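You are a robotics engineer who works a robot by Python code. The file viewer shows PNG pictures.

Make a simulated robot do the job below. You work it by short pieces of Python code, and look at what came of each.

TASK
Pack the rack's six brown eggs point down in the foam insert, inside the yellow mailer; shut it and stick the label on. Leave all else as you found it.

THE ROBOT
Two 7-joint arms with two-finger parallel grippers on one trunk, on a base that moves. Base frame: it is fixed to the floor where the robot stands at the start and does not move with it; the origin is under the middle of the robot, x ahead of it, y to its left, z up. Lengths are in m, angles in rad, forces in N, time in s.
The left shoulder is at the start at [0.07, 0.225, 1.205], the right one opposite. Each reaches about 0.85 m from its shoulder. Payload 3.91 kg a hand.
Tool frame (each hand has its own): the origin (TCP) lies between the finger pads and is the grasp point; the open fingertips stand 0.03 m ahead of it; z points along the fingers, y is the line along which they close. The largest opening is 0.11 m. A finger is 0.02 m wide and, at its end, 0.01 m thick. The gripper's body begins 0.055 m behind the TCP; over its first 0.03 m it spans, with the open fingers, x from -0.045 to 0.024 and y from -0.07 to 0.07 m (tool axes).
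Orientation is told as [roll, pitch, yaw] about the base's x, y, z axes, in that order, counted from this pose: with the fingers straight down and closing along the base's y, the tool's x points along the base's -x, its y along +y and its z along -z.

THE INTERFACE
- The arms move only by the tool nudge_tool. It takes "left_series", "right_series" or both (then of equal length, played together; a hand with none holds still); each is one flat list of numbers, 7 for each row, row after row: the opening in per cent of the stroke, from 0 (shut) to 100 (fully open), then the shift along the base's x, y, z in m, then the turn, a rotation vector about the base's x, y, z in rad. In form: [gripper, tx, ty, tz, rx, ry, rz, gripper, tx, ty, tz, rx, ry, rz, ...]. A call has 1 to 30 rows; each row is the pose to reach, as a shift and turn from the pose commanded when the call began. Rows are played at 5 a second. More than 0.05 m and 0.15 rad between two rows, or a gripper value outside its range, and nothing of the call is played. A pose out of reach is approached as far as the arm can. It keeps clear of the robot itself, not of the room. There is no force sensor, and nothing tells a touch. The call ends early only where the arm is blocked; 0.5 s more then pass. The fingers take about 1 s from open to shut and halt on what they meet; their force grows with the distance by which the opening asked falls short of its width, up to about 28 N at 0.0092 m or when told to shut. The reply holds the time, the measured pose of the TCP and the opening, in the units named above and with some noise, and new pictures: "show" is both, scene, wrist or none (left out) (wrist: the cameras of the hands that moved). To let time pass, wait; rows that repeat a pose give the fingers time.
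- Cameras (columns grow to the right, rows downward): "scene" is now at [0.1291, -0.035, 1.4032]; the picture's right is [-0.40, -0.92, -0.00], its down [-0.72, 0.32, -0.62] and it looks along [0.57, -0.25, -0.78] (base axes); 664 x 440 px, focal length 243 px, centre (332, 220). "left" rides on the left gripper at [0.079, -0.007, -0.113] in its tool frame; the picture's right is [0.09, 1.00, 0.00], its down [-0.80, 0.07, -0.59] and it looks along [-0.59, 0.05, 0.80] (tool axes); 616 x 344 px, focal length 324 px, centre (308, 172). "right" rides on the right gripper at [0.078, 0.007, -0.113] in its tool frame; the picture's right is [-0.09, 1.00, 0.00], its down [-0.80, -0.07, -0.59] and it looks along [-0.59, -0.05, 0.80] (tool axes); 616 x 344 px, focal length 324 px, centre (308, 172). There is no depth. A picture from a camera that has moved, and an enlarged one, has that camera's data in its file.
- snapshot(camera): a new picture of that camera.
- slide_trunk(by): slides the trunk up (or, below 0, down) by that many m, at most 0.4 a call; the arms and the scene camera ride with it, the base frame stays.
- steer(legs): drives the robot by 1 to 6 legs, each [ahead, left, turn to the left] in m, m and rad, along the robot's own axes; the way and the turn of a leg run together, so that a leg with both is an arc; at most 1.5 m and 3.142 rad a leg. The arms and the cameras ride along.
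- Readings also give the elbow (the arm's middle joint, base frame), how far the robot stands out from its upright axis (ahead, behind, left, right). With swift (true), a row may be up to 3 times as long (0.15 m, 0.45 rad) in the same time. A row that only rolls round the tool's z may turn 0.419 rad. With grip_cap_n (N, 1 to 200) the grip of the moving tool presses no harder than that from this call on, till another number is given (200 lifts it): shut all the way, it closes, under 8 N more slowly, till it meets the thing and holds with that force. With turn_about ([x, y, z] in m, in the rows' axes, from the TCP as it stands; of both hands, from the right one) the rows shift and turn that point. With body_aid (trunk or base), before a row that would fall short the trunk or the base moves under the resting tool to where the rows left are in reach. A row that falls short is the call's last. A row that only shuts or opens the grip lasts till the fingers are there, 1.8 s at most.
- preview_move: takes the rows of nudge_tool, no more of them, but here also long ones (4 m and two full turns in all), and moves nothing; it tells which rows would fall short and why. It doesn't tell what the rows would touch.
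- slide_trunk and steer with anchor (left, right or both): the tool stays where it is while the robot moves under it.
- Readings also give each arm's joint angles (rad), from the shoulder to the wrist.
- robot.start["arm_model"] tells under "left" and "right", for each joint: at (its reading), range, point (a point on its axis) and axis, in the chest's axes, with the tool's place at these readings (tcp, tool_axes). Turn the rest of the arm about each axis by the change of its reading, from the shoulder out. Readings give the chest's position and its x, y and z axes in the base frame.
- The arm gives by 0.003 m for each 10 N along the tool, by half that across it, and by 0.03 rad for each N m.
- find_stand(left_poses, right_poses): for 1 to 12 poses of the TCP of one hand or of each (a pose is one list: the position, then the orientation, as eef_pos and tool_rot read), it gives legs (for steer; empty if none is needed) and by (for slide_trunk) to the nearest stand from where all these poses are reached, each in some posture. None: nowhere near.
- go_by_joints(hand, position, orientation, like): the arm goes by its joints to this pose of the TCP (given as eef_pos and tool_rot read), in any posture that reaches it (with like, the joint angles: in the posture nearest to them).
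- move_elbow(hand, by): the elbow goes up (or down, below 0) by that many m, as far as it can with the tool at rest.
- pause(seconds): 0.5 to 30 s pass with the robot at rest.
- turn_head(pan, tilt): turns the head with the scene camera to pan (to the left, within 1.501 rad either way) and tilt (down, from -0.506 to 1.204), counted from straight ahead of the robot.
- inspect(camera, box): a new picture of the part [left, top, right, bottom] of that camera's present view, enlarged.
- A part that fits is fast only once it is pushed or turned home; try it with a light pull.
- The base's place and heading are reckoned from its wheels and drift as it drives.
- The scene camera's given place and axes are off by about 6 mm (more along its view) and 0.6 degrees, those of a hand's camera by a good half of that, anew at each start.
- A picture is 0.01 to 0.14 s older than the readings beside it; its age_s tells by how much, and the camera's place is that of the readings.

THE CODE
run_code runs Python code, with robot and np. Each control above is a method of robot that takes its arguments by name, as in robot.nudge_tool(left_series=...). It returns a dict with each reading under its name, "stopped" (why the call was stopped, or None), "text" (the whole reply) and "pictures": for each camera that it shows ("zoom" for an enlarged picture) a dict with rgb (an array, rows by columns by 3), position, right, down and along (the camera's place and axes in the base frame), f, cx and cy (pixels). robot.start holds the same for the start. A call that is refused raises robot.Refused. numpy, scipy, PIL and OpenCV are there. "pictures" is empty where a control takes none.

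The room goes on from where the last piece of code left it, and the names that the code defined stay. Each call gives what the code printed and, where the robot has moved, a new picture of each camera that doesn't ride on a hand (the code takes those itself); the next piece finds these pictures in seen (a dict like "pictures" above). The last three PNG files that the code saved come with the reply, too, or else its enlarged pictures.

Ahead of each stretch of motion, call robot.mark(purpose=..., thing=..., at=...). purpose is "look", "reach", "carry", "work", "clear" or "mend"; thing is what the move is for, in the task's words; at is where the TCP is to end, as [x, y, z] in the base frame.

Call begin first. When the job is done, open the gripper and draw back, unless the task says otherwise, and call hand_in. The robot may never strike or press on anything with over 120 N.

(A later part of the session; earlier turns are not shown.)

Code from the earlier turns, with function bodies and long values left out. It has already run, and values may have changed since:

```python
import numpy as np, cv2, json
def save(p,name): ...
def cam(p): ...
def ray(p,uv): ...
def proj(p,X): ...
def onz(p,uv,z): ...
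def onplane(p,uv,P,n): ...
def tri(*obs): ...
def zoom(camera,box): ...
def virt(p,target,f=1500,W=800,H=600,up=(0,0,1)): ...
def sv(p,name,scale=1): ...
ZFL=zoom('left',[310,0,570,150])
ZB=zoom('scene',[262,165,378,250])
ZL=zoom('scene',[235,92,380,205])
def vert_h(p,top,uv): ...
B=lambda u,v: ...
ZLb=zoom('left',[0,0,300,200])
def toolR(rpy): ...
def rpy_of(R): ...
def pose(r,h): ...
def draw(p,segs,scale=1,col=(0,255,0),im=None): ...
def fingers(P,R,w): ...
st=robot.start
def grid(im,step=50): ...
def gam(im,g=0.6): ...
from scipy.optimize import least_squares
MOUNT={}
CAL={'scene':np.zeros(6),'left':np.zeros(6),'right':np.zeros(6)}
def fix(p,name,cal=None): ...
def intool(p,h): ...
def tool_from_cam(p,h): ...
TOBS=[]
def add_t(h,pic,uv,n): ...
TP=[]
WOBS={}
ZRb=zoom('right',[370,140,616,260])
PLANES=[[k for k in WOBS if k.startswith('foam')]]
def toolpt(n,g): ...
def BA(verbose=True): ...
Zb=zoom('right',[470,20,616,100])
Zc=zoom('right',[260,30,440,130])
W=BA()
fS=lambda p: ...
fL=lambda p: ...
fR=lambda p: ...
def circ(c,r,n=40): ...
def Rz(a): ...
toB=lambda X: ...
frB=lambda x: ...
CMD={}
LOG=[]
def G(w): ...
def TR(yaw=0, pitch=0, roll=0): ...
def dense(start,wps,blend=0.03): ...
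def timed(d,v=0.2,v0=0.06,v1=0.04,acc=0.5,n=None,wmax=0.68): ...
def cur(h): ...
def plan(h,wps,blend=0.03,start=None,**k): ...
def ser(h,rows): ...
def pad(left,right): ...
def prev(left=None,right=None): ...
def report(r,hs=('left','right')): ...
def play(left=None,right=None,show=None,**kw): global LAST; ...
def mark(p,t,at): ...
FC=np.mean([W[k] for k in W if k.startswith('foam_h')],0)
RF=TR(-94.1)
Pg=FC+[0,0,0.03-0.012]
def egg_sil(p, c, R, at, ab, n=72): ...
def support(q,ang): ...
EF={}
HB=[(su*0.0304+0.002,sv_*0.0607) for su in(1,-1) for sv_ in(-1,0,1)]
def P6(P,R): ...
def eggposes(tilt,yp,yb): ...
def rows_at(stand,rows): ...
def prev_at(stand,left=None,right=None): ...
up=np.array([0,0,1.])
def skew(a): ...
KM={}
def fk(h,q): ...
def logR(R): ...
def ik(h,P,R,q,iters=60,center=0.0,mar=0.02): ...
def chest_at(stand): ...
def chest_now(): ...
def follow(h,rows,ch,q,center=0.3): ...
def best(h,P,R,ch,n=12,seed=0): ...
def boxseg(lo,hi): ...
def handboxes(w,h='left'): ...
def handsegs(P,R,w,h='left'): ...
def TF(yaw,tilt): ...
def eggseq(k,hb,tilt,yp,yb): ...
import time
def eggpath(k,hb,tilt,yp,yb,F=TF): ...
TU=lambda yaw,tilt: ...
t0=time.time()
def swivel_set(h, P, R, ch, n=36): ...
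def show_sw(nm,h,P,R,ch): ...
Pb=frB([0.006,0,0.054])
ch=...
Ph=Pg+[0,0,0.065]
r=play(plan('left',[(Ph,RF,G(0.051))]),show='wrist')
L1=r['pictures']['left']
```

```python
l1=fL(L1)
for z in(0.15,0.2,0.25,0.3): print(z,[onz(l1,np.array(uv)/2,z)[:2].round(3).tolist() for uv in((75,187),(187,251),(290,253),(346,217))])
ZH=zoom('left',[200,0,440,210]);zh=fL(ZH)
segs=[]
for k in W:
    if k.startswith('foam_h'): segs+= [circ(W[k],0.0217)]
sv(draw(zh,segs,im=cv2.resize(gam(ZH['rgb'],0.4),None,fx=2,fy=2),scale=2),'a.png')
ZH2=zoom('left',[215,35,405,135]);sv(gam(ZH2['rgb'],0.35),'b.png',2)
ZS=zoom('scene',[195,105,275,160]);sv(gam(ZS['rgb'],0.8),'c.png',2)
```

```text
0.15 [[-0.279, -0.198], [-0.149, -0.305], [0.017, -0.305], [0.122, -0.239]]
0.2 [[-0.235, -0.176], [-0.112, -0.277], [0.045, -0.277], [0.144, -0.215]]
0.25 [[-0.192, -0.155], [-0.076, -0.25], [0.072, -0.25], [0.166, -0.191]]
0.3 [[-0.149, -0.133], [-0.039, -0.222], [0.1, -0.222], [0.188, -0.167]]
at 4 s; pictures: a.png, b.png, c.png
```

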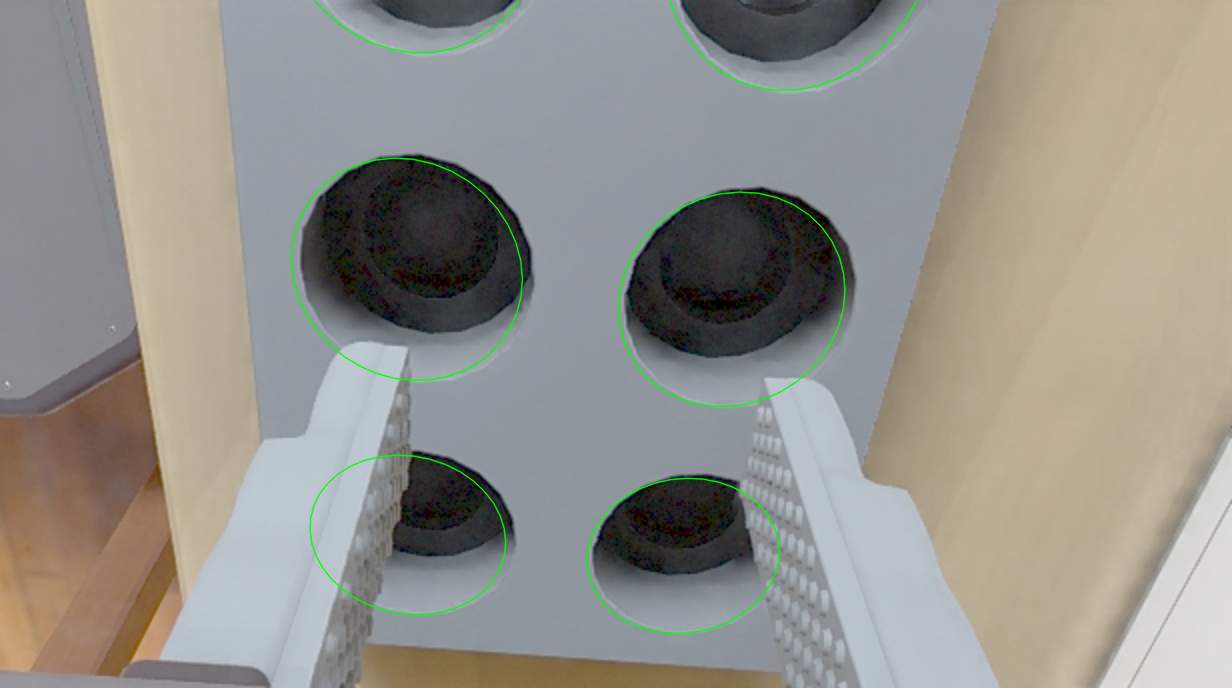

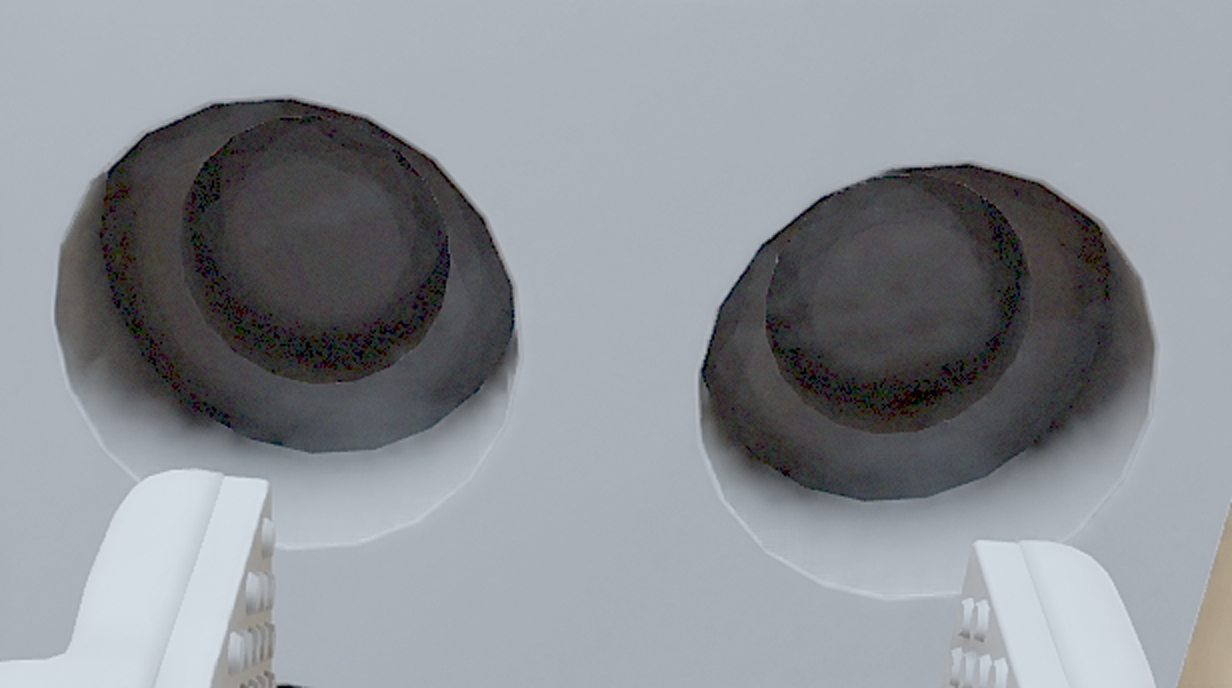

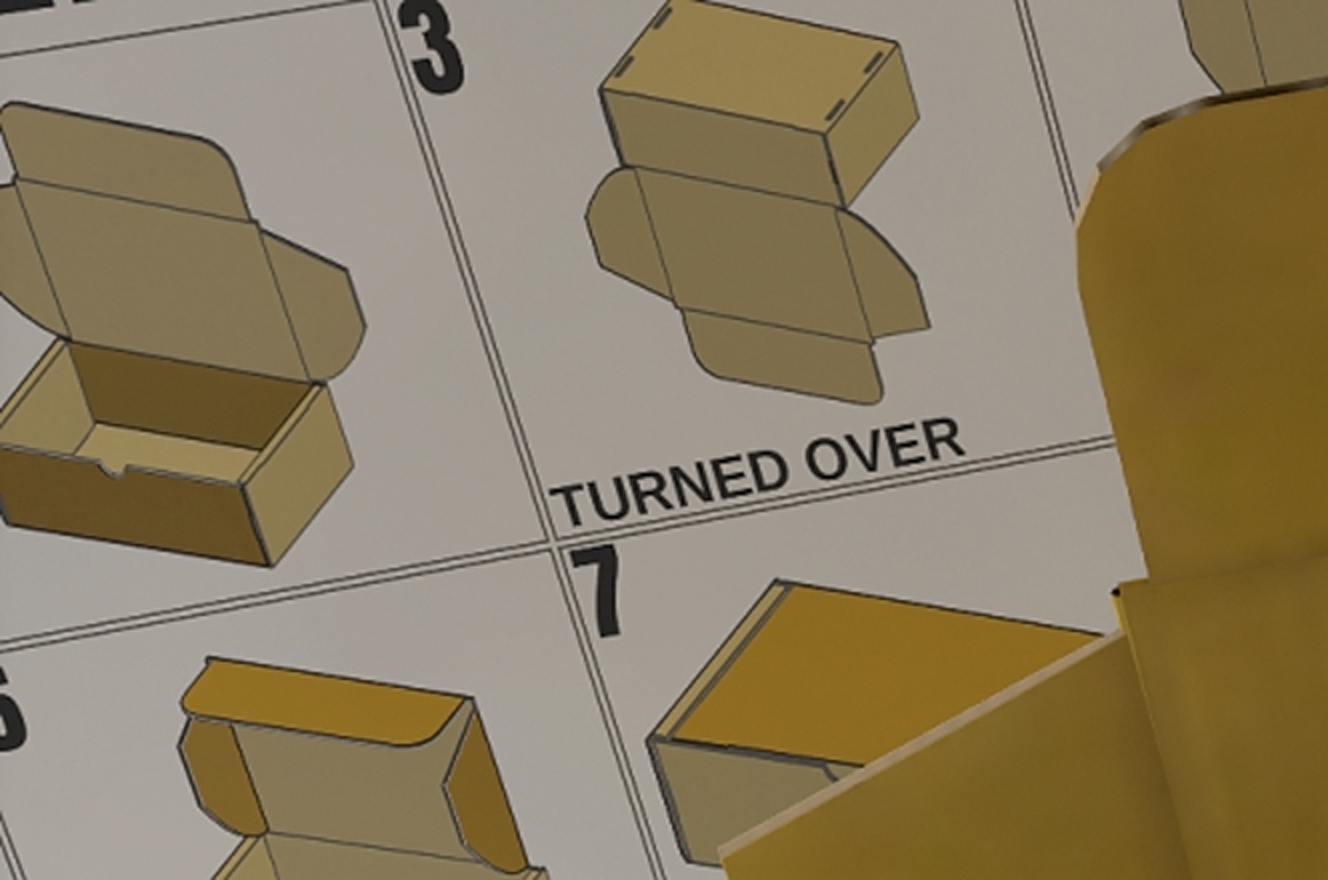

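```python
def fitcirc(P):
    P=np.array(P)[:,:2];A=np.c_[2*P,np.ones(len(P))];s=np.linalg.lstsq(A,(P**2).sum(1),rcond=None)[0];return s[:2],np.sqrt(s[2]+s[0]**2+s[1]**2)
z2=fL(ZH2);zf=FC[2]
topL=[(55,312),(64,245),(95,180),(146,131),(216,103),(290,97),(360,116),(428,160),(482,218),(513,283),(521,350),(510,415),(475,477),(420,522),(350,546),(105,455),(68,385)]
topR=[(699,385),(712,320),(740,265),(785,217),(840,185),(900,168),(970,163),(1040,181),(1100,221),(1142,282),(1159,350),(1150,420),(1122,485),(895,599),(825,585),(765,550),(722,495)]
midL=[(103,235),(108,180),(112,295),(150,355),(200,410),(315,453),(380,446),(445,415),(495,365)]
inL=[(183,235),(200,168),(240,128),(300,115),(449,255),(437,305),(405,350),(340,383),(270,372),(215,325),(425,185)]
for nm,top,key in(('L',topL,'foam_h_nM'),('R',topR,'foam_h_farM')):
    c,r_=fitcirc([onz(z2,np.array(u)/2,zf) for u in top]);print(nm,c,r_,W[key])
    if nm=='L':cL=c
    WOBS[key].append(('left',ZH2,proj(z2,[c[0],c[1],zf])))
for nm,pts in(('mid',midL),('in',inL)):
    o=[(np.linalg.norm(fitcirc([onz(z2,np.array(u)/2,zf-d) for u in pts])[0]-cL),d,fitcirc([onz(z2,np.array(u)/2,zf-d) for u in pts])[1]) for d in np.arange(0.004,0.034,0.0005)]
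    print(nm,min(o))
W=BA()
```

```text
L [0.50668599 0.13708716] 0.02227775783523765 [0.50477842 0.13700742 0.89375319]
R [0.5682652  0.13292719] 0.02232971046686266 [0.56661961 0.1324566  0.89372908]
mid (np.float64(7.765912053714135e-05), np.float64(0.023500000000000017), np.float64(0.021962610402226572))
in (np.float64(0.00018217481678765843), np.float64(0.024000000000000018), np.float64(0.014003760781321288))
{'scene': array([ 0.0017,  0.0039, -0.0138,  0.0005, -0.0014,  0.0001]), 'left': array([-0.0011,  0.0003,  0.0019, -0.0008,  0.003 , -0.0017]), 'right': array([ 0.0013, -0.003 , -0.0008, -0.0029, -0.004 , -0.0006])} g [ 0.0232  0.0251  0.0457 -0.0636  0.0096  0.0003  0.0294] cost 12.661079051805498
bad [('scene', 'box_notchL', array([0.1, 2.3]))]
foam_farL [0.6075 0.2234 0.8929]
foam_farR [0.5942 0.0363 0.8929]
foam_nearL [0.4811 0.2322 0.8929]
foam_h_farL [0.5721 0.1931 0.8929]
foam_h_farM [0.5679 0.1324 0.8928]
foam_h_farR [0.5634 0.0716 0.8929]
foam_h_nL [0.5103 0.1976 0.8929]
foam_h_nM [0.506  0.1368 0.8929]
foam_h_nR [0.5016 0.076  0.8929]
box_FLtop [ 0.4883 -0.0611  0.9355]
box_BLtop [ 0.6402 -0.0721  0.9337]
box_BRin [ 0.6164 -0.2845  0.8637]
box_FRbot [ 0.4714 -0.2831  0.8608]
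box_FRtop [ 0.4714 -0.2829  0.9358]
box_notchL [ 0.4814 -0.1609  0.9339]
sh_hole [0.5239 0.0954 0.4789]
sh_white [0.5342 0.1415 0.479 ]
sh_gold [0.5382 0.2006 0.486 ]
sh_baseL [ 0.4734 -0.1581  0.4783]
sh_baseR [ 0.4631 -0.3238  0.4728]
at 4 s; pictures: none, as the robot has not moved
```

```python
W0=dict(W);FC=np.mean([W[k] for k in W if k.startswith('foam_h')],0)
mark('reach','foam insert',CMD['left']['P'])
r=robot.slide_trunk(by=0.12,anchor='left');LAST=r;report(r)
th=np.radians(-30);al=Rz(-th/2)[:2,:2]@np.array([0.14,0.13])/np.sinc(th/2/np.pi)
if not r['stopped']:
    r=robot.steer(legs=[[float(al[0]),float(al[1]),float(th)]],anchor='left');LAST=r;report(r);print(r['text'])
```

```text
left pos [0.5368 0.135  0.9763] err mm [ 1.1  0.3 -0.4] rot err [0.002 0.002 0.002] w 0.0507 q [ 1.84  0.34 -2.28  1.48 -0.97  0.31  1.06] elb [0.35 0.31 1.39]
right pos [ 0.3636 -0.3614  1.1308] err mm [  1.1   0.5 120.7] rot err [ 0.002  0.001 -0.   ] w 0.1101 q [-0.18  1.92  0.27  2.19 -1.42  0.33  2.29] elb [ 0.11 -0.5   1.42]
t 6.6 stopped None
left pos [0.5362 0.1348 0.9765] err mm [ 0.5  0.1 -0.2] rot err [-0.001 -0.002 -0.008] w 0.0507 q [ 1.92  0.86 -2.32  2.26 -1.06 -0.11  1.73] elb [0.6  0.38 1.38]
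right pos [ 0.2737 -0.3635  1.1316] err mm [-88.8  -1.6 121.5] rot err [ 0.002  0.003 -0.527] w 0.1101 q [-0.19  1.92  0.27  2.18 -1.42  0.32  2.29] elb [-0.01 -0.36  1.43]
t 11.4 stopped None
t: 11.4
left_eef_pos: [0.5362, 0.1348, 0.9765]
left_tool_rot: [0.002, -0.001, -1.65]
left_gripper_width: 0.0507
left_joint angles: [1.922, 0.859, -2.318, 2.257, -1.056, -0.113, 1.731]
left_elbow: [0.5977, 0.3809, 1.3836]
right_eef_pos: [0.2737, -0.3635, 1.1316]
right_tool_rot: [0.001, 0.003, -0.527]
right_gripper_width: 0.1101
right_joint angles: [-0.19, 1.925, 0.271, 2.185, -1.415, 0.321, 2.292]
right_elbow: [-0.0129, -0.3593, 1.4287]
trunk travel left (down, up): [-0.821, 0.119]
robot x, y, heading: [0.1419, 0.1304, -0.528]
stands out: [0.415, 0.265, 0.518, 0.584]
chest position: [0.1438, 0.1285, 1.326]
chest axes: [[0.8646, -0.5025, -0.0029], [0.5025, 0.8646, 0.0008], [0.0021, -0.0021, 1.0]]
head pan, tilt: [-0.415, 0.897]
at 11 s; pictures: scene
```

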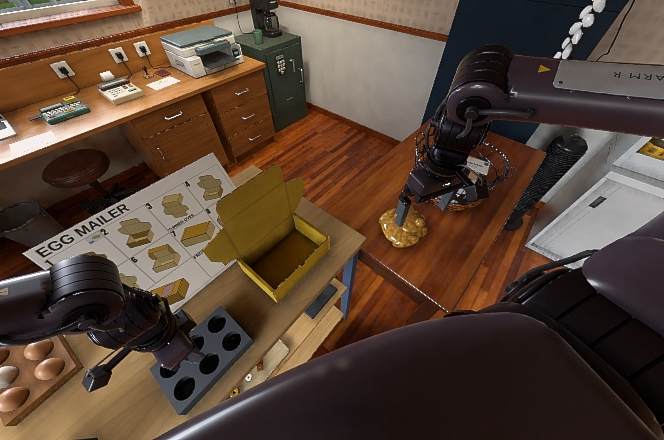

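```python
ZB1=zoom('scene',[195,155,345,310])
mark('look','rack and yellow mailer',CMD['left']['P'])
r=robot.turn_head(pan=0.3,tilt=0.97);LAST=r;report(r)
S2=r['pictures']['scene']
L2=robot.snapshot(camera='left')['pictures']['left'];R2=robot.snapshot(camera='right')['pictures']['right']
print(tool_from_cam(L2,'left')[0],rpy_of(tool_from_cam(L2,'left')[1]),tool_from_cam(R2,'right')[0],rpy_of(tool_from_cam(R2,'right')[1]))
ZH3=zoom('left',[200,0,440,210]);zh=fL(ZH3)
segs=[circ(W[k],0.0222) for k in W if k.startswith('foam_h')]
sv(draw(zh,segs,im=cv2.resize(gam(ZH3['rgb'],0.5),None,fx=2,fy=2),scale=2),'a.png')
def zoom_at(X,hw,camera='scene',ref=None):
    ref=robot.snapshot(camera=camera)['pictures'][camera] if ref is None else ref
    uv=proj(fix(ref,camera),X);H_,W_=ref['rgb'].shape[:2];hh=hw*H_/W_
    u=np.clip(uv[0],hw,W_-hw);v=np.clip(uv[1],hh,H_-hh)
    return zoom(camera,[u-hw,v-hh,u+hw,v+hh])
ZB2=zoom_at(frB([0,0,0.06]),70)
def boxsegs():
    S=[frB(s) for s in boxseg([-.0763,-.1113,0],[.0763,.1113,.075])]
    return S
sv(draw(fS(ZB2),boxsegs()+[[W[k]] for k in W if k.startswith('box')],scale=2),'b.png')
sv(draw(fS(ZB1),boxsegs(),scale=2),'c.png')
```

```text
left pos [0.5366 0.1347 0.9762] err mm [ 0.9  0.  -0.5] rot err [-0.001 -0.002 -0.008] w 0.0507 q [ 1.92  0.86 -2.32  2.26 -1.06 -0.11  1.73] elb [0.6  0.38 1.38]
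right pos [ 0.2742 -0.3636  1.1315] err mm [-88.3  -1.7 121.4] rot err [ 0.002  0.003 -0.527] w 0.1101 q [-0.19  1.93  0.27  2.18 -1.42  0.32  2.29] elb [-0.01 -0.36  1.43]
t 12.9 stopped None
[0.53765593 0.13367061 0.97801912] [ 2.87869771e-03  4.42863073e-05 -1.64978222e+00] [ 0.27257611 -0.36349994  1.12977388] [ 0.00100907  0.00284618 -0.52681242]
at 13 s; pictures: scene, a.png, b.png, c.png
```

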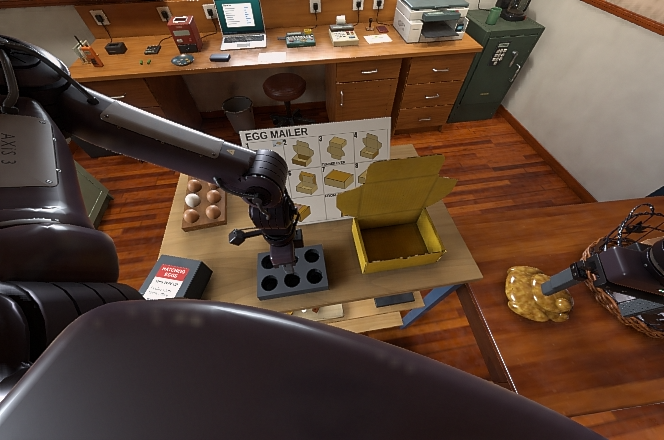

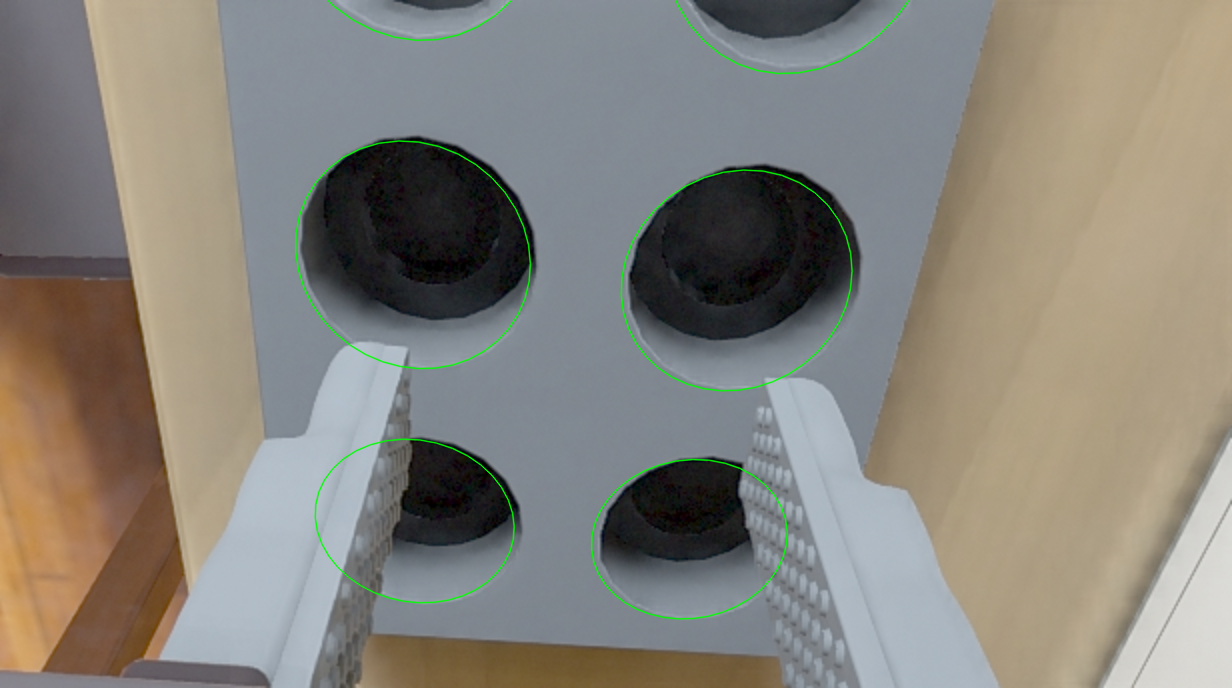

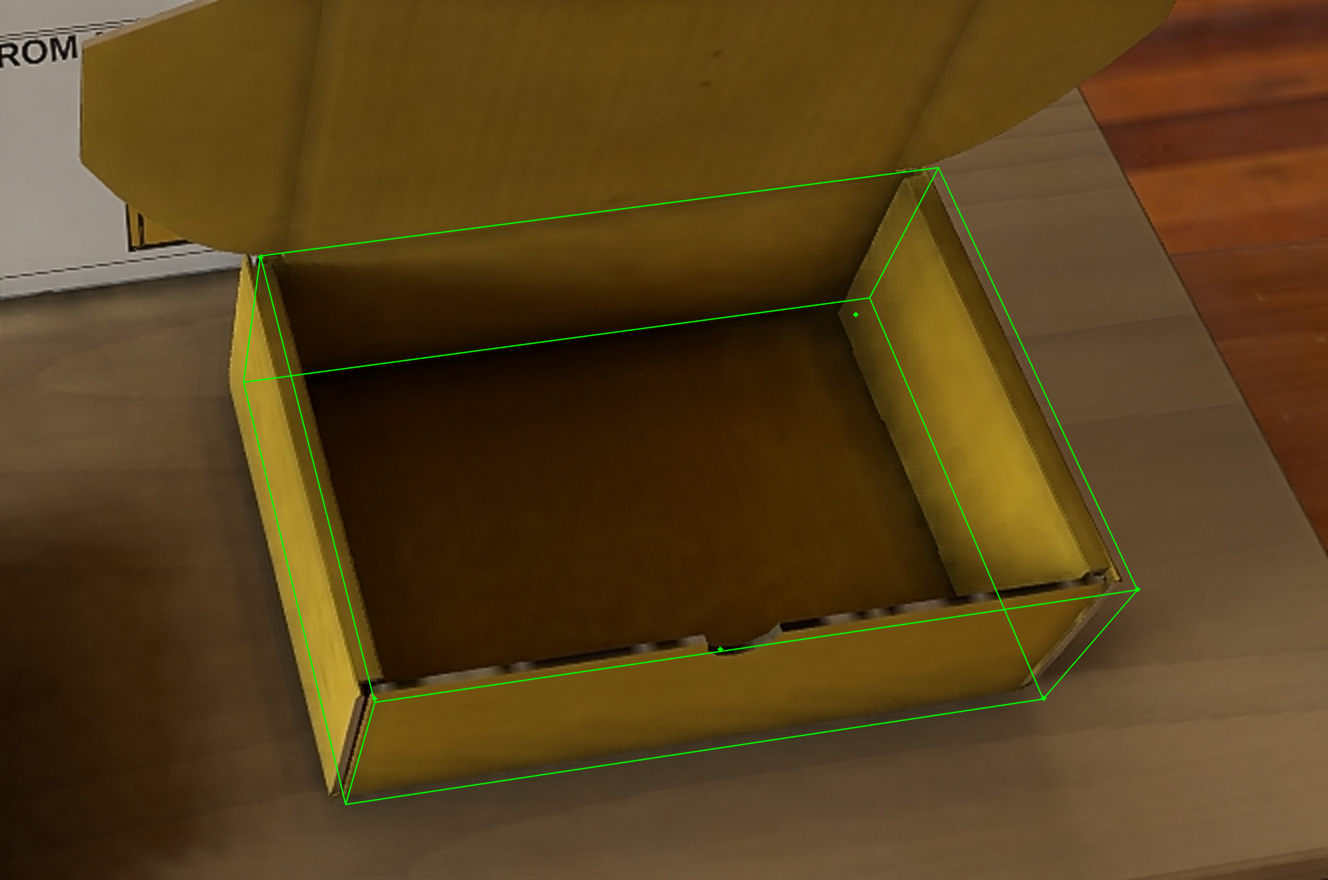

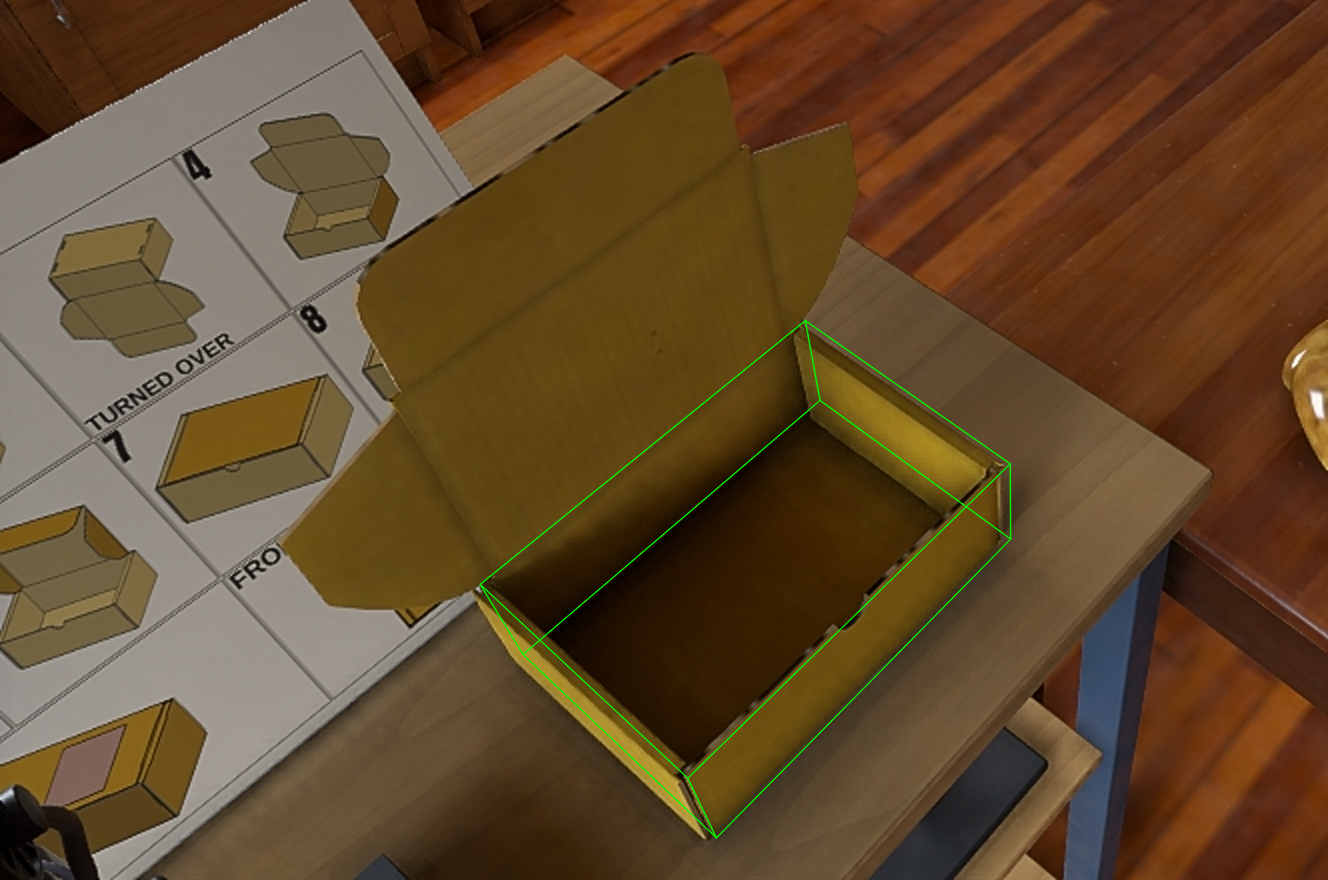

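```python
ZF2=zoom_at(FC,48);ZE2=zoom_at([0.89,0.39,0.89],42);ZS2=zoom_at([0.72,0.0,0.98],80)
sv(gam(ZF2['rgb'],0.7),'a.png',2);sv(draw(fS(ZE2),[[[EF[k][0],EF[k][1],0.9188]] for k in EF],scale=2),'b.png');sv(gam(ZS2['rgb'],0.8),'c.png',2)
```

```text
at 13 s; pictures: a.png, b.png, c.png
```

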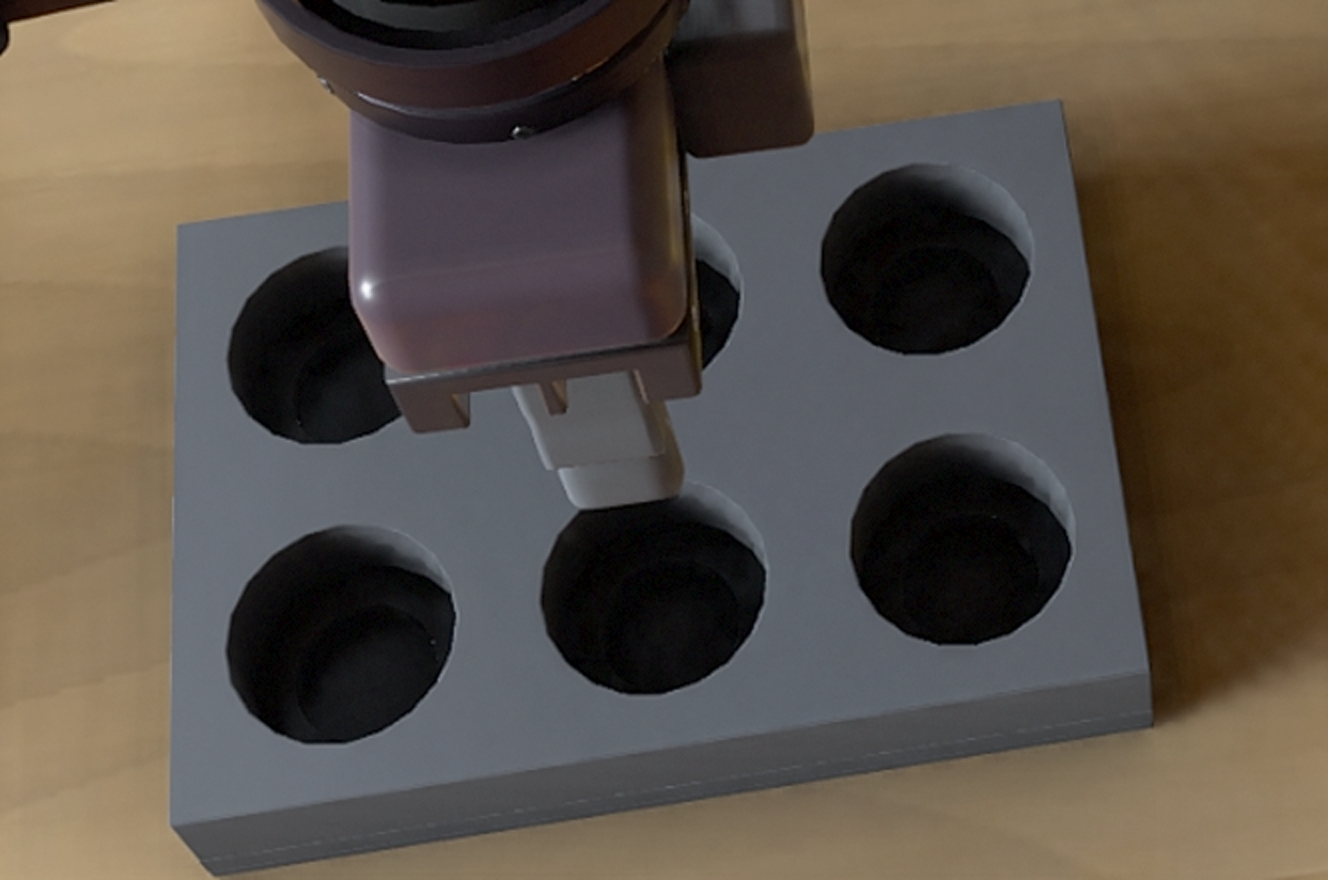

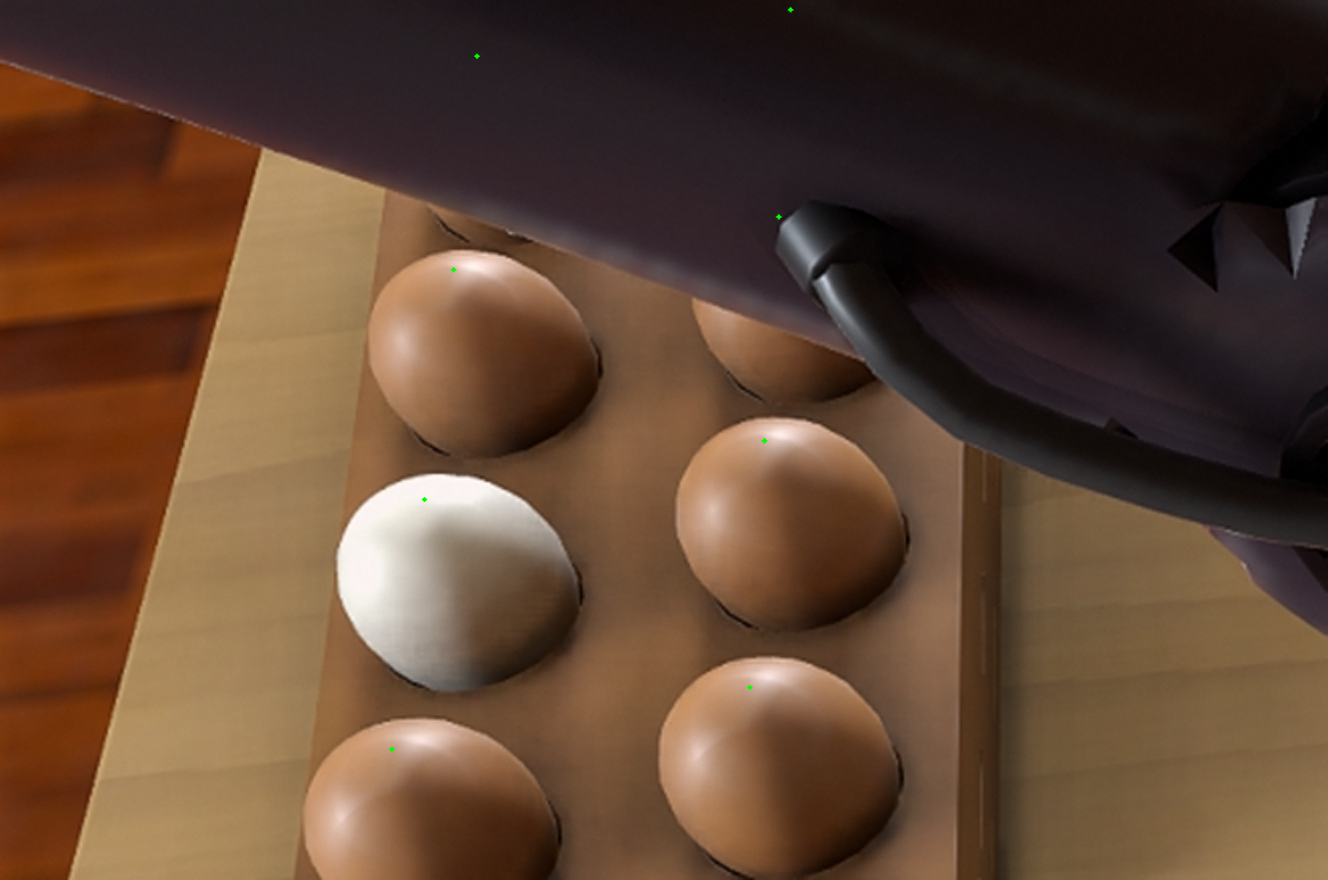

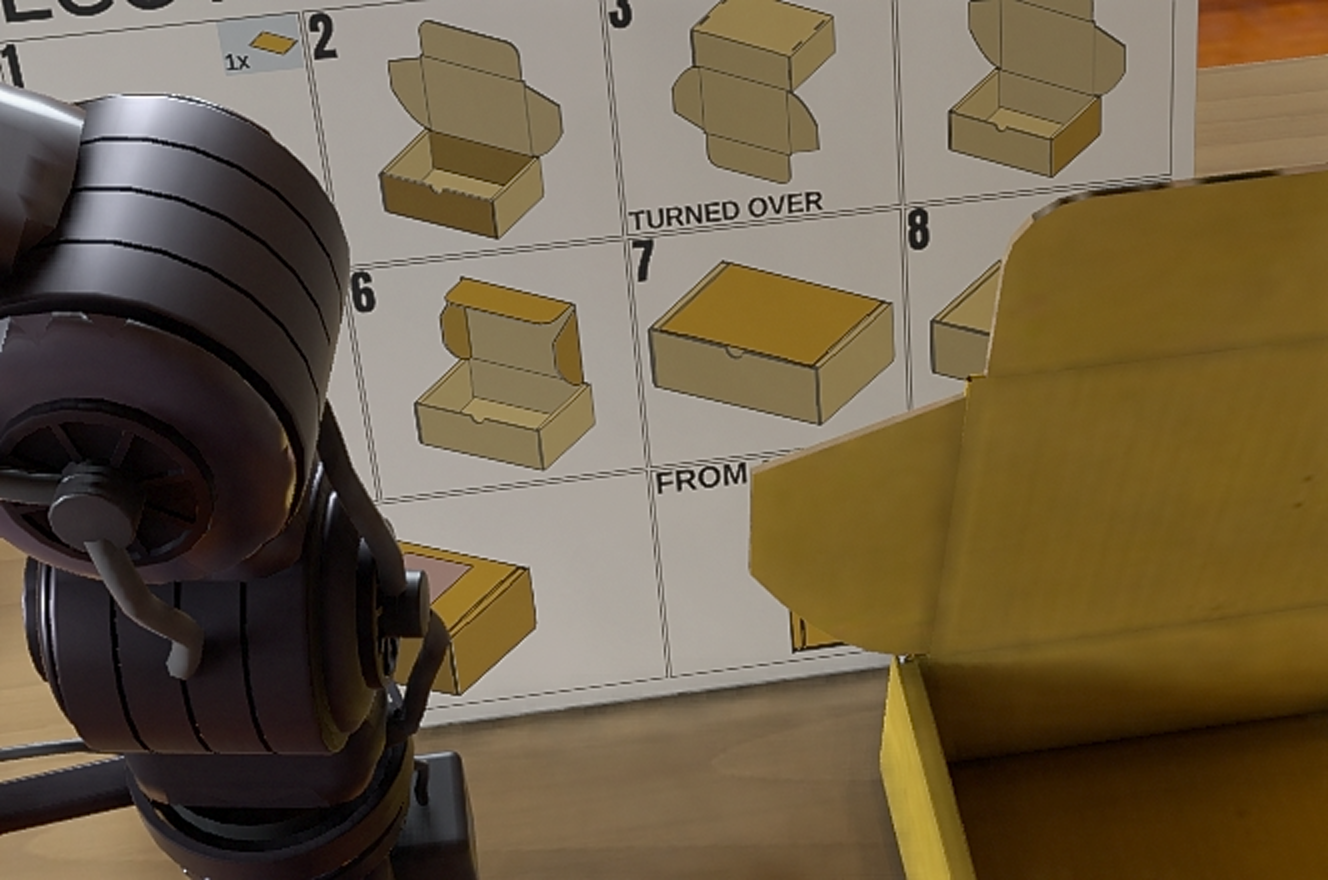

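```python
def hc(p,h,ps):
    P,R=ps[0],ps[1];m,Rm=MOUNT[h];Rc=cam(p)[1];U,_,Vt=np.linalg.svd(Rc@Rm.T+R);R=U@Vt;Rc=R@Rm
    q=dict(p);q.update(position=P+R@m,right=Rc[:,0],down=Rc[:,1],along=Rc[:,2]);return q
rep={id(ZFL):hc(ZFL,'left',pose(st,'left')),id(ZLb):hc(ZLb,'left',pose(st,'left')),id(ZH2):hc(ZH2,'left',LOG[0][1]['left'][1])}
for z in(ZRb,Zb,Zc):rep[id(z)]=hc(z,'right',pose(st,'right'))
for n in WOBS: WOBS[n]=[(o[0],rep.get(id(o[1]),o[1]),o[2],0) for o in WOBS[n]]
TP[0]=(pose(st,'left')[0],TP[0][1]);TP[1]=(pose(st,'right')[0],TP[1][1])
H2=lambda u,v:(u/2,v/2)
def addw(n,c,p,uv,s): WOBS.setdefault(n,[]).append((c,p,uv,s))
for n,uv in dict(box_FLtop=(360,686),box_FLbot=(331,796),box_BLtop=(245,256),box_FRtop=(1121,581),box_FRbot=(1027,688),box_BRtop=(926,167),box_BRin=(839,313),lid_m1=(716,54),lid_m2=(706,84),lid_L2=(81,160),lid_L1=(83,46)).items(): addw(n,'scene',ZB2,H2(*uv),1)
for n,uv in dict(box_FLtop=(679,776),box_FLbot=(708,838),box_BLtop=(474,591),box_FRtop=(1006,466),box_FRbot=(1005,541),lid_m1=(654,332),lid_m2=(659,351),lid_TL=(393,402),lid_TR=(745,146),lid_R1=(849,124),lid_L1=(281,542),lid_L2=(327,605),lid_R2=(859,189)).items(): addw(n,'scene',ZB1,H2(*uv),1)
for n,uv in dict(lid_m1=(576,397),lid_m2=(578,423),lid_TL=(254,310),lid_TR=(751,213),lid_R1=(891,250),lid_R2=(881,358),lid_L1=(101,410),lid_L2=(138,520)).items(): addw(n,'scene',ZL,B(*uv),0)
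addw('box_FLbot','scene',ZB,B(252,662),0);addw('box_BRtop','scene',ZB,B(736,42),0)
for n,uv in dict(foam_farL=(178,225),foam_farR=(1061,99),foam_nearL=(170,825),foam_h_nL=(341,633),foam_h_nM=(655,588),foam_h_nR=(964,538),foam_h_farR=(927,258)).items(): addw(n,'scene',ZF2,H2(*uv),1)
del WOBS['box_notchL']
zh3=hc(ZH3,'left',pose(LAST,'left'))
for key,pts in(('foam_h_nM',[(301,245),(537,262),(415,137),(425,369),(335,165),(505,180)]),('foam_h_farM',[(629,280),(861,270),(755,164),(732,389),(665,200),(830,195)])):
    c,r_=fitcirc([onz(fL(zh3),H2(*u),FC[2]) for u in pts]);print(key,c,r_);addw(key,'left',zh3,proj(fL(zh3),[c[0],c[1],FC[2]]),1)
NST=2
def BA(verbose=True):
    global DRIFT
    names=list(WOBS); X0=[tri(*[(fix(o[1],o[0]),o[2]) for o in WOBS[n]])[0] for n in names]
    pics={}
    for n in names:
        for o in WOBS[n]: pics.setdefault(tuple(np.round(o[1]['position'],4)),len(pics))
    g0=np.array([0.023,0.025,0.046,-0.064,0.0095,0,0.0295])
    nT=len(TP);nP=len(pics);nD=NST-1;i1=25+3*nT;i2=i1+6*nP;i3=i2+3*nD
    sP=np.array([[.0003]*3+[.001]*3]*nP)
    for n in names:
        for o in WOBS[n]:
            if o[0]=='scene':sP[pics[tuple(np.round(o[1]['position'],4))]]=[.0008]*3+[.001]*3
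    x0=np.concatenate([CAL['scene'],CAL['left'],CAL['right'],g0,np.zeros(3*nT),np.zeros(6*nP),np.zeros(3*nD),np.ravel(X0)])
    def res(x,lab=None):
        cal={'scene':x[:6],'left':x[6:12],'right':x[12:18]};g=x[18:25];dT=x[25:i1].reshape(-1,3);dP=x[i1:i2].reshape(-1,6);dD=x[i2:i3].reshape(-1,3);X=x[i3:].reshape(-1,3)
        r=[x[:6]/[.004,.004,.008,.007,.007,.007],x[6:12]/[.002,.002,.004,.004,.004,.004],x[12:18]/[.002,.002,.004,.004,.004,.004],(g[4:]-g0[4:])/[.0007,.0004,.0006],dT.ravel()/.0003,(dP/sP).ravel(),(dD/[.005,.005,.01]).ravel()]
        ca={}
        def F(c,p,world=True):
            if id(p) not in ca:
                key=tuple(np.round(p['position'],4));d=dP[pics[key]] if (world and key in pics) else 0
                ca[id(p)]=fix(p,c,{c:cal[c]+d})
            return ca[id(p)]
        for c,p,uv,n,k in TOBS:
            q=toolpt(n,g)
            if k is not None:q=TP[k][0]+dT[k]+TP[k][1]@q
            e=(proj(F(c,p,k is not None),q)-uv)/p['f']/(0.001 if n[0]=='s' else 0.002); r.append(e)
            if lab is not None: lab.append((c,n,e.round(1)))
        for n,Xi in zip(names,X):
            for o in WOBS[n]:
                Y=Xi
                if o[3]<nD: d=dD[o[3]];Y=Xi+np.array([d[0]-d[2]*Xi[1],d[1]+d[2]*(Xi[0]-0.55),0])
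                e=(proj(F(o[0],o[1]),Y)-o[2])/o[1]['f']/(0.0012 if o[0]=='scene' else 0.002); r.append(e)
                if lab is not None: lab.append((o[0],n,e.round(1)))
        for pl in PLANES:
            z=np.array([X[names.index(n),2] for n in pl]); r.append((z-z.mean())/0.0004)
        return np.concatenate(r)
    s=least_squares(res,x0,x_scale=0.001,loss='soft_l1',max_nfev=25);x=s.x
    CAL.update(scene=x[:6],left=x[6:12],right=x[12:18]);lab=[];res(x,lab);DRIFT=x[i2:i3].reshape(-1,3)
    W=dict(zip(names,x[i3:].reshape(-1,3)))
    if verbose:
        print({k:v.round(4) for k,v in CAL.items()},'g',x[18:25].round(4),'drift',DRIFT.round(4),'cost',s.cost)
        print('dP',x[i1:i2].reshape(-1,6).round(4).tolist())
        print('bad',[l for l in lab if np.abs(l[2]).max()>1.5])
        for n in names: print(n,W[n].round(4))
    return W
W=BA()
```

```text
foam_h_nM [0.50637697 0.13881968] 0.022254489245628825
foam_h_farM [0.56782852 0.13493375] 0.022189830251125402
{'scene': array([ 0.0012,  0.0037, -0.0126,  0.    ,  0.0006, -0.0018]), 'left': array([-0.0012, -0.    ,  0.0032, -0.0011,  0.004 , -0.0023]), 'right': array([ 0.0014, -0.0031,  0.0004, -0.0004, -0.0046, -0.0012])} g [ 0.0227  0.0251  0.0457 -0.0625  0.0096  0.0001  0.0299] drift [[-0.0015 -0.0023 -0.0015]] cost 38.86103872912943
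dP [[-0.0001, 0.0005, 0.0, -0.0002, 0.0, -0.0004], [-0.0001, 0.0002, 0.0001, -0.0009, -0.0003, -0.0004], [0.0004, 0.0003, -0.0001, -0.0003, 0.0007, 0.0], [-0.0001, -0.0003, -0.0, 0.0006, -0.0002, -0.0001], [0.0001, 0.0001, 0.0, -0.0002, 0.0002, 0.0001], [-0.0003, -0.0009, 0.0, 0.0005, -0.0005, 0.0002], [-0.0001, -0.0001, 0.0, 0.0004, -0.0004, -0.0004]]
bad [('scene', 'box_FLtop', array([-0.1, -2.6])), ('scene', 'box_FLtop', array([0.4, 2.9])), ('scene', 'box_FLtop', array([0.4, 2.5])), ('scene', 'box_FRbot', array([0.2, 1.9])), ('scene', 'lid_L2', array([-1.6, -0.4])), ('scene', 'lid_L1', array([-0.4,  2. ])), ('scene', 'lid_R2', array([ 2.5, -0.4]))]
foam_farL [0.6078 0.2248 0.891 ]
foam_farR [0.5952 0.038  0.891 ]
foam_nearL [0.4814 0.2333 0.891 ]
foam_h_farL [0.5725 0.1944 0.8911]
foam_h_farM [0.5683 0.1338 0.8911]
foam_h_farR [0.5643 0.0731 0.891 ]
foam_h_nL [0.5109 0.1988 0.8911]
foam_h_nM [0.5064 0.1379 0.8912]
foam_h_nR [0.5025 0.0773 0.8911]
box_FLtop [ 0.4893 -0.0592  0.9369]
box_BLtop [ 0.6428 -0.0703  0.9303]
box_BRin [ 0.6173 -0.2813  0.8636]
box_FRbot [ 0.4742 -0.2818  0.8592]
box_FRtop [ 0.4739 -0.2818  0.9347]
sh_hole [0.5233 0.0955 0.4796]
sh_white [0.5333 0.1414 0.4797]
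sh_gold [0.5372 0.2003 0.4868]
sh_baseL [ 0.4737 -0.1575  0.4783]
sh_baseR [ 0.4642 -0.3233  0.4717]
box_FLbot [ 0.4936 -0.0608  0.8528]
box_BRtop [ 0.6319 -0.2982  0.9249]
lid_m1 [ 0.6348 -0.2059  1.0035]
lid_m2 [ 0.6343 -0.2054  0.99  ]
lid_L2 [ 0.6487 -0.0158  0.9895]
lid_L1 [ 0.6448 -0.0163  1.0459]
lid_TL [ 0.6387 -0.0812  1.0773]
lid_TR [ 0.6327 -0.2848  1.0719]
lid_R1 [ 0.6246 -0.3491  1.044 ]
lid_R2 [ 0.6345 -0.3593  0.9807]
at 13 s; pictures: none, as the robot has not moved
```

```python
zt=0.8595
for p,uvs in((ZB2,((360,686),(1121,581),(245,256),(926,167))),(ZB1,((679,776),(1006,466),(474,591),(803,327)))):
    Q=np.array([onz(fS(p),H2(*u),zt+0.075) for u in uvs]);e=(Q[0]-Q[1]+Q[2]-Q[3])/2;f_=(Q[2]-Q[0]+Q[3]-Q[1])/2
    print(Q.mean(0).round(4),np.linalg.norm(e).round(4),np.linalg.norm(f_).round(4),np.degrees(np.arctan2(-e[0],e[1])),np.degrees(np.arctan2(f_[1],f_[0])))
CB=np.array([0.5572,-0.1752,zt]);RB=Rz(np.radians(-4.0))
FC=np.mean([W[k] for k in W if k.startswith('foam_h')],0);print(FC)
def sync(h,r=None):
    P,R,w=pose(LAST if r is None else r,h);CMD[h].update(P=P,R=R)
sync('left');sync('right')
RF=TR(-94.0);Pg=np.array([0.5371,0.1366,0.892+0.03-0.018])
rows=plan('left',[(Pg+up*0.03,RF,G(0.05)),(Pg,RF,G(0.05))],v=0.12);prev(rows)
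mark('reach','foam insert',Pg)
r=play(rows,show='wrist')
ZH4=hc(zoom('left',[160,0,470,230]),'left',pose(r,'left'));zh=fL(ZH4)
segs=[circ(W[k],0.0222) for k in W if k.startswith('foam_h')]
sv(draw(zh,segs,im=cv2.resize(gam(ZH4['rgb'],0.5),None,fx=2,fy=2),scale=2),'a.png')
```

```text
[ 0.5589 -0.1752  0.9345] 0.2233 0.1491 -4.228803201772989 -3.6127068701592413
[ 0.5553 -0.1752  0.9345] 0.2224 0.1485 -4.638595582286227 -3.2618278277869495
[0.53748253 0.13588216 0.89108233]
PREVIEW every row is in reach
left pos [0.5354 0.1399 0.9053] err mm [-1.7  3.3  1.3] rot err [-0.    -0.001 -0.   ] w 0.0507 q [ 1.58  0.88 -2.19  2.1  -1.02 -0.3   1.6 ] elb [0.6  0.38 1.32]
t 14.7 stopped None
at 15 s; pictures: scene, a.png
```

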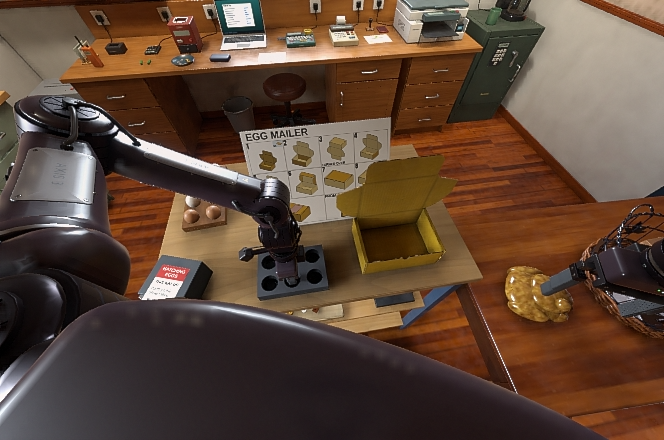

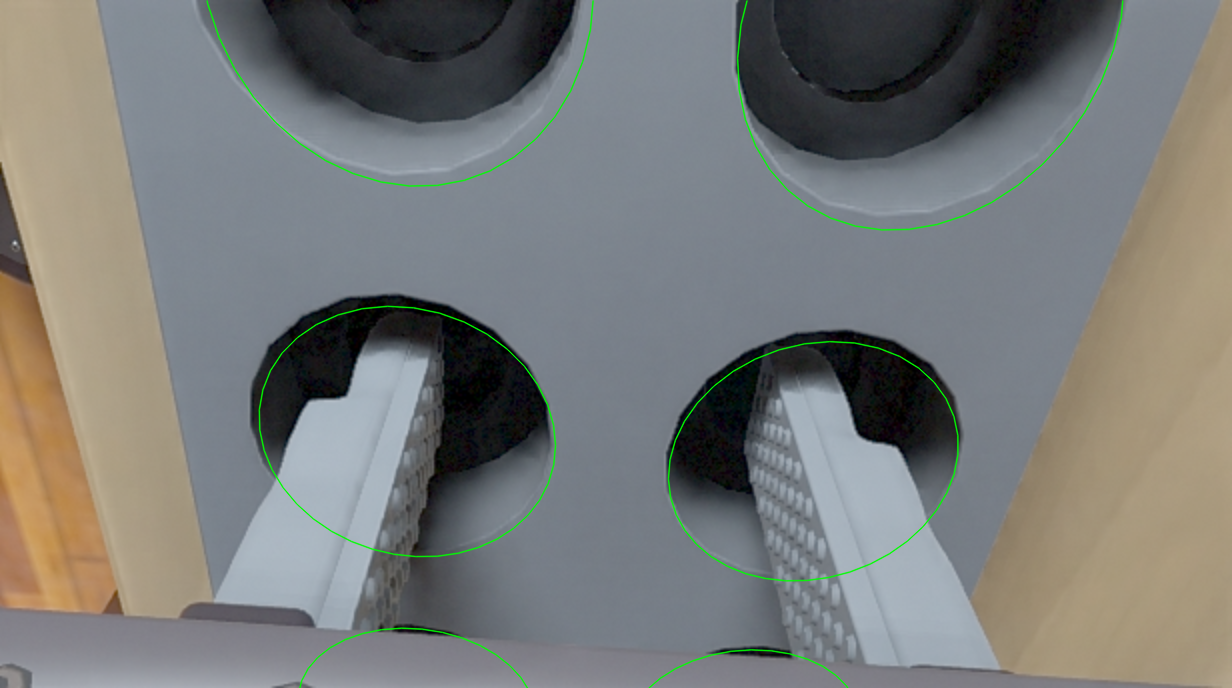

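```python
ptsL=[(250,405),(262,362),(295,322),(345,299),(400,294),(460,309),(515,350),(546,400),(551,460),(525,515),(478,545),(262,452)]
ptsR=[(665,470),(676,420),(715,372),(770,341),(838,329),(900,345),(945,385),(961,435),(950,480),(680,525),(715,558)]
for key,pts in(('foam_h_nM',ptsL),('foam_h_farM',ptsR)):
    c,r_=fitcirc([onz(fL(ZH4),H2(*u),0.893) for u in pts]);print(key,c,r_);addw(key,'left',ZH4,proj(fL(ZH4),[c[0],c[1],0.893]),1)
for n in('box_FLbot','box_BRtop','lid_L2','lid_R2'): del WOBS[n]
WOBS['box_FLtop']=[o for o in WOBS['box_FLtop'] if o[3]==0]
W=BA()
```

```text
foam_h_nM [0.50626403 0.1402444 ] 0.022355266036027492
foam_h_farM [0.56730445 0.1363963 ] 0.022264210193599455
{'scene': array([ 0.0007,  0.0037, -0.0124, -0.0004,  0.002 , -0.0022]), 'left': array([-0.0012, -0.0001,  0.0036, -0.0007,  0.0036, -0.0021]), 'right': array([ 0.0014, -0.0031,  0.0009,  0.0006, -0.0046, -0.0013])} g [ 0.0225  0.0251  0.0457 -0.0621  0.0095 -0.      0.0301] drift [[-0.0011 -0.0019 -0.0021]] cost 32.67654533065799
dP [[-0.0002, 0.0005, 0.0001, -0.0002, -0.0002, -0.0006], [-0.0001, 0.0001, 0.0002, -0.0006, -0.0006, -0.0003], [0.0005, 0.0004, -0.0002, -0.0006, 0.0009, 0.0001], [-0.0, -0.0007, -0.0001, 0.0008, -0.0, -0.0], [-0.0, 0.0, -0.0, -0.0, -0.0001, 0.0], [0.0001, 0.0005, 0.0001, -0.0004, 0.0001, 0.0], [-0.0003, -0.0012, 0.0, 0.0008, -0.0003, 0.0004], [-0.0001, -0.0, 0.0, 0.0005, -0.0003, -0.0003]]
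bad [('scene', 'box_FRbot', array([0. , 1.6])), ('scene', 'lid_L1', array([-0. ,  1.7]))]
foam_farL [0.6074 0.2244 0.8898]
foam_farR [0.5943 0.0375 0.8905]
foam_nearL [0.4811 0.2331 0.8899]
foam_h_farL [0.573  0.1947 0.8892]
foam_h_farM [0.5682 0.1335 0.8898]
foam_h_farR [0.5641 0.0727 0.8898]
foam_h_nL [0.5106 0.1985 0.8899]
foam_h_nM [0.506  0.1377 0.89  ]
foam_h_nR [0.5022 0.0768 0.8899]
box_FLtop [ 0.4885 -0.0598  0.9349]
box_BLtop [ 0.6434 -0.0711  0.9284]
box_BRin [ 0.6178 -0.2832  0.8614]
box_FRbot [ 0.4738 -0.2826  0.8588]
box_FRtop [ 0.4734 -0.2823  0.9346]
sh_hole [0.5216 0.094  0.481 ]
sh_white [0.5316 0.1399 0.481 ]
sh_gold [0.5354 0.1987 0.488 ]
sh_baseL [ 0.4721 -0.1584  0.4805]
sh_baseR [ 0.4622 -0.3235  0.4753]
lid_m1 [ 0.6352 -0.2069  1.0023]
lid_m2 [ 0.6346 -0.2064  0.9889]
lid_L1 [ 0.6453 -0.0169  1.0449]
lid_TL [ 0.638  -0.0815  1.0772]
lid_TR [ 0.6314 -0.2846  1.0725]
lid_R1 [ 0.6231 -0.3486  1.045 ]
at 15 s; pictures: none, as the robot has not moved
```

```python
print('cam-derived',tool_from_cam(r['pictures']['left'],'left')[0],pose(r,'left')[0])
sync('left')
Pg=np.array([0.5368,0.1375,0.9045])
Pb=frB([0.006,0,0]);Pb[2]=Pg[2]+0.003
carry=plan('left',[(Pg+up*0.095,RF,0),(frB([-0.02,0.1,0])*[1,1,0]+up*(Pg[2]+0.095),RF,0),(frB([-0.004,0,0])*[1,1,0]+up*(Pg[2]+0.088),RF,0)],start=(Pg,RF,0),blend=[0.04,0.05],v=0.18)
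t=prev(carry)
mark('reach','foam insert',Pg)
r=play([(Pg,RF,G(0.04))],grip_cap_n=12)
r=play([(Pg,RF,0)],show='wrist');sv(r['pictures']['left'],'a.png',2)
```

```text
cam-derived [0.53590381 0.13731431 0.90479225] [0.5354 0.1399 0.9053]
PREVIEW every row is in reach
left pos [0.5381 0.1369 0.9043] err mm [ 1.3 -0.6 -0.2] rot err [ 0.004  0.001 -0.001] w 0.0426 q [ 1.58  0.87 -2.19  2.09 -1.02 -0.29  1.6 ] elb [0.6  0.38 1.32]
t 15.5 stopped None
left pos [0.5384 0.1368 0.9043] err mm [ 1.6 -0.7 -0.2] rot err [ 0.002  0.003 -0.002] w 0.0167 q [ 1.57  0.87 -2.19  2.09 -1.02 -0.29  1.59] elb [0.6  0.38 1.32]
t 18.0 stopped None
at 18 s; pictures: scene, a.png
```

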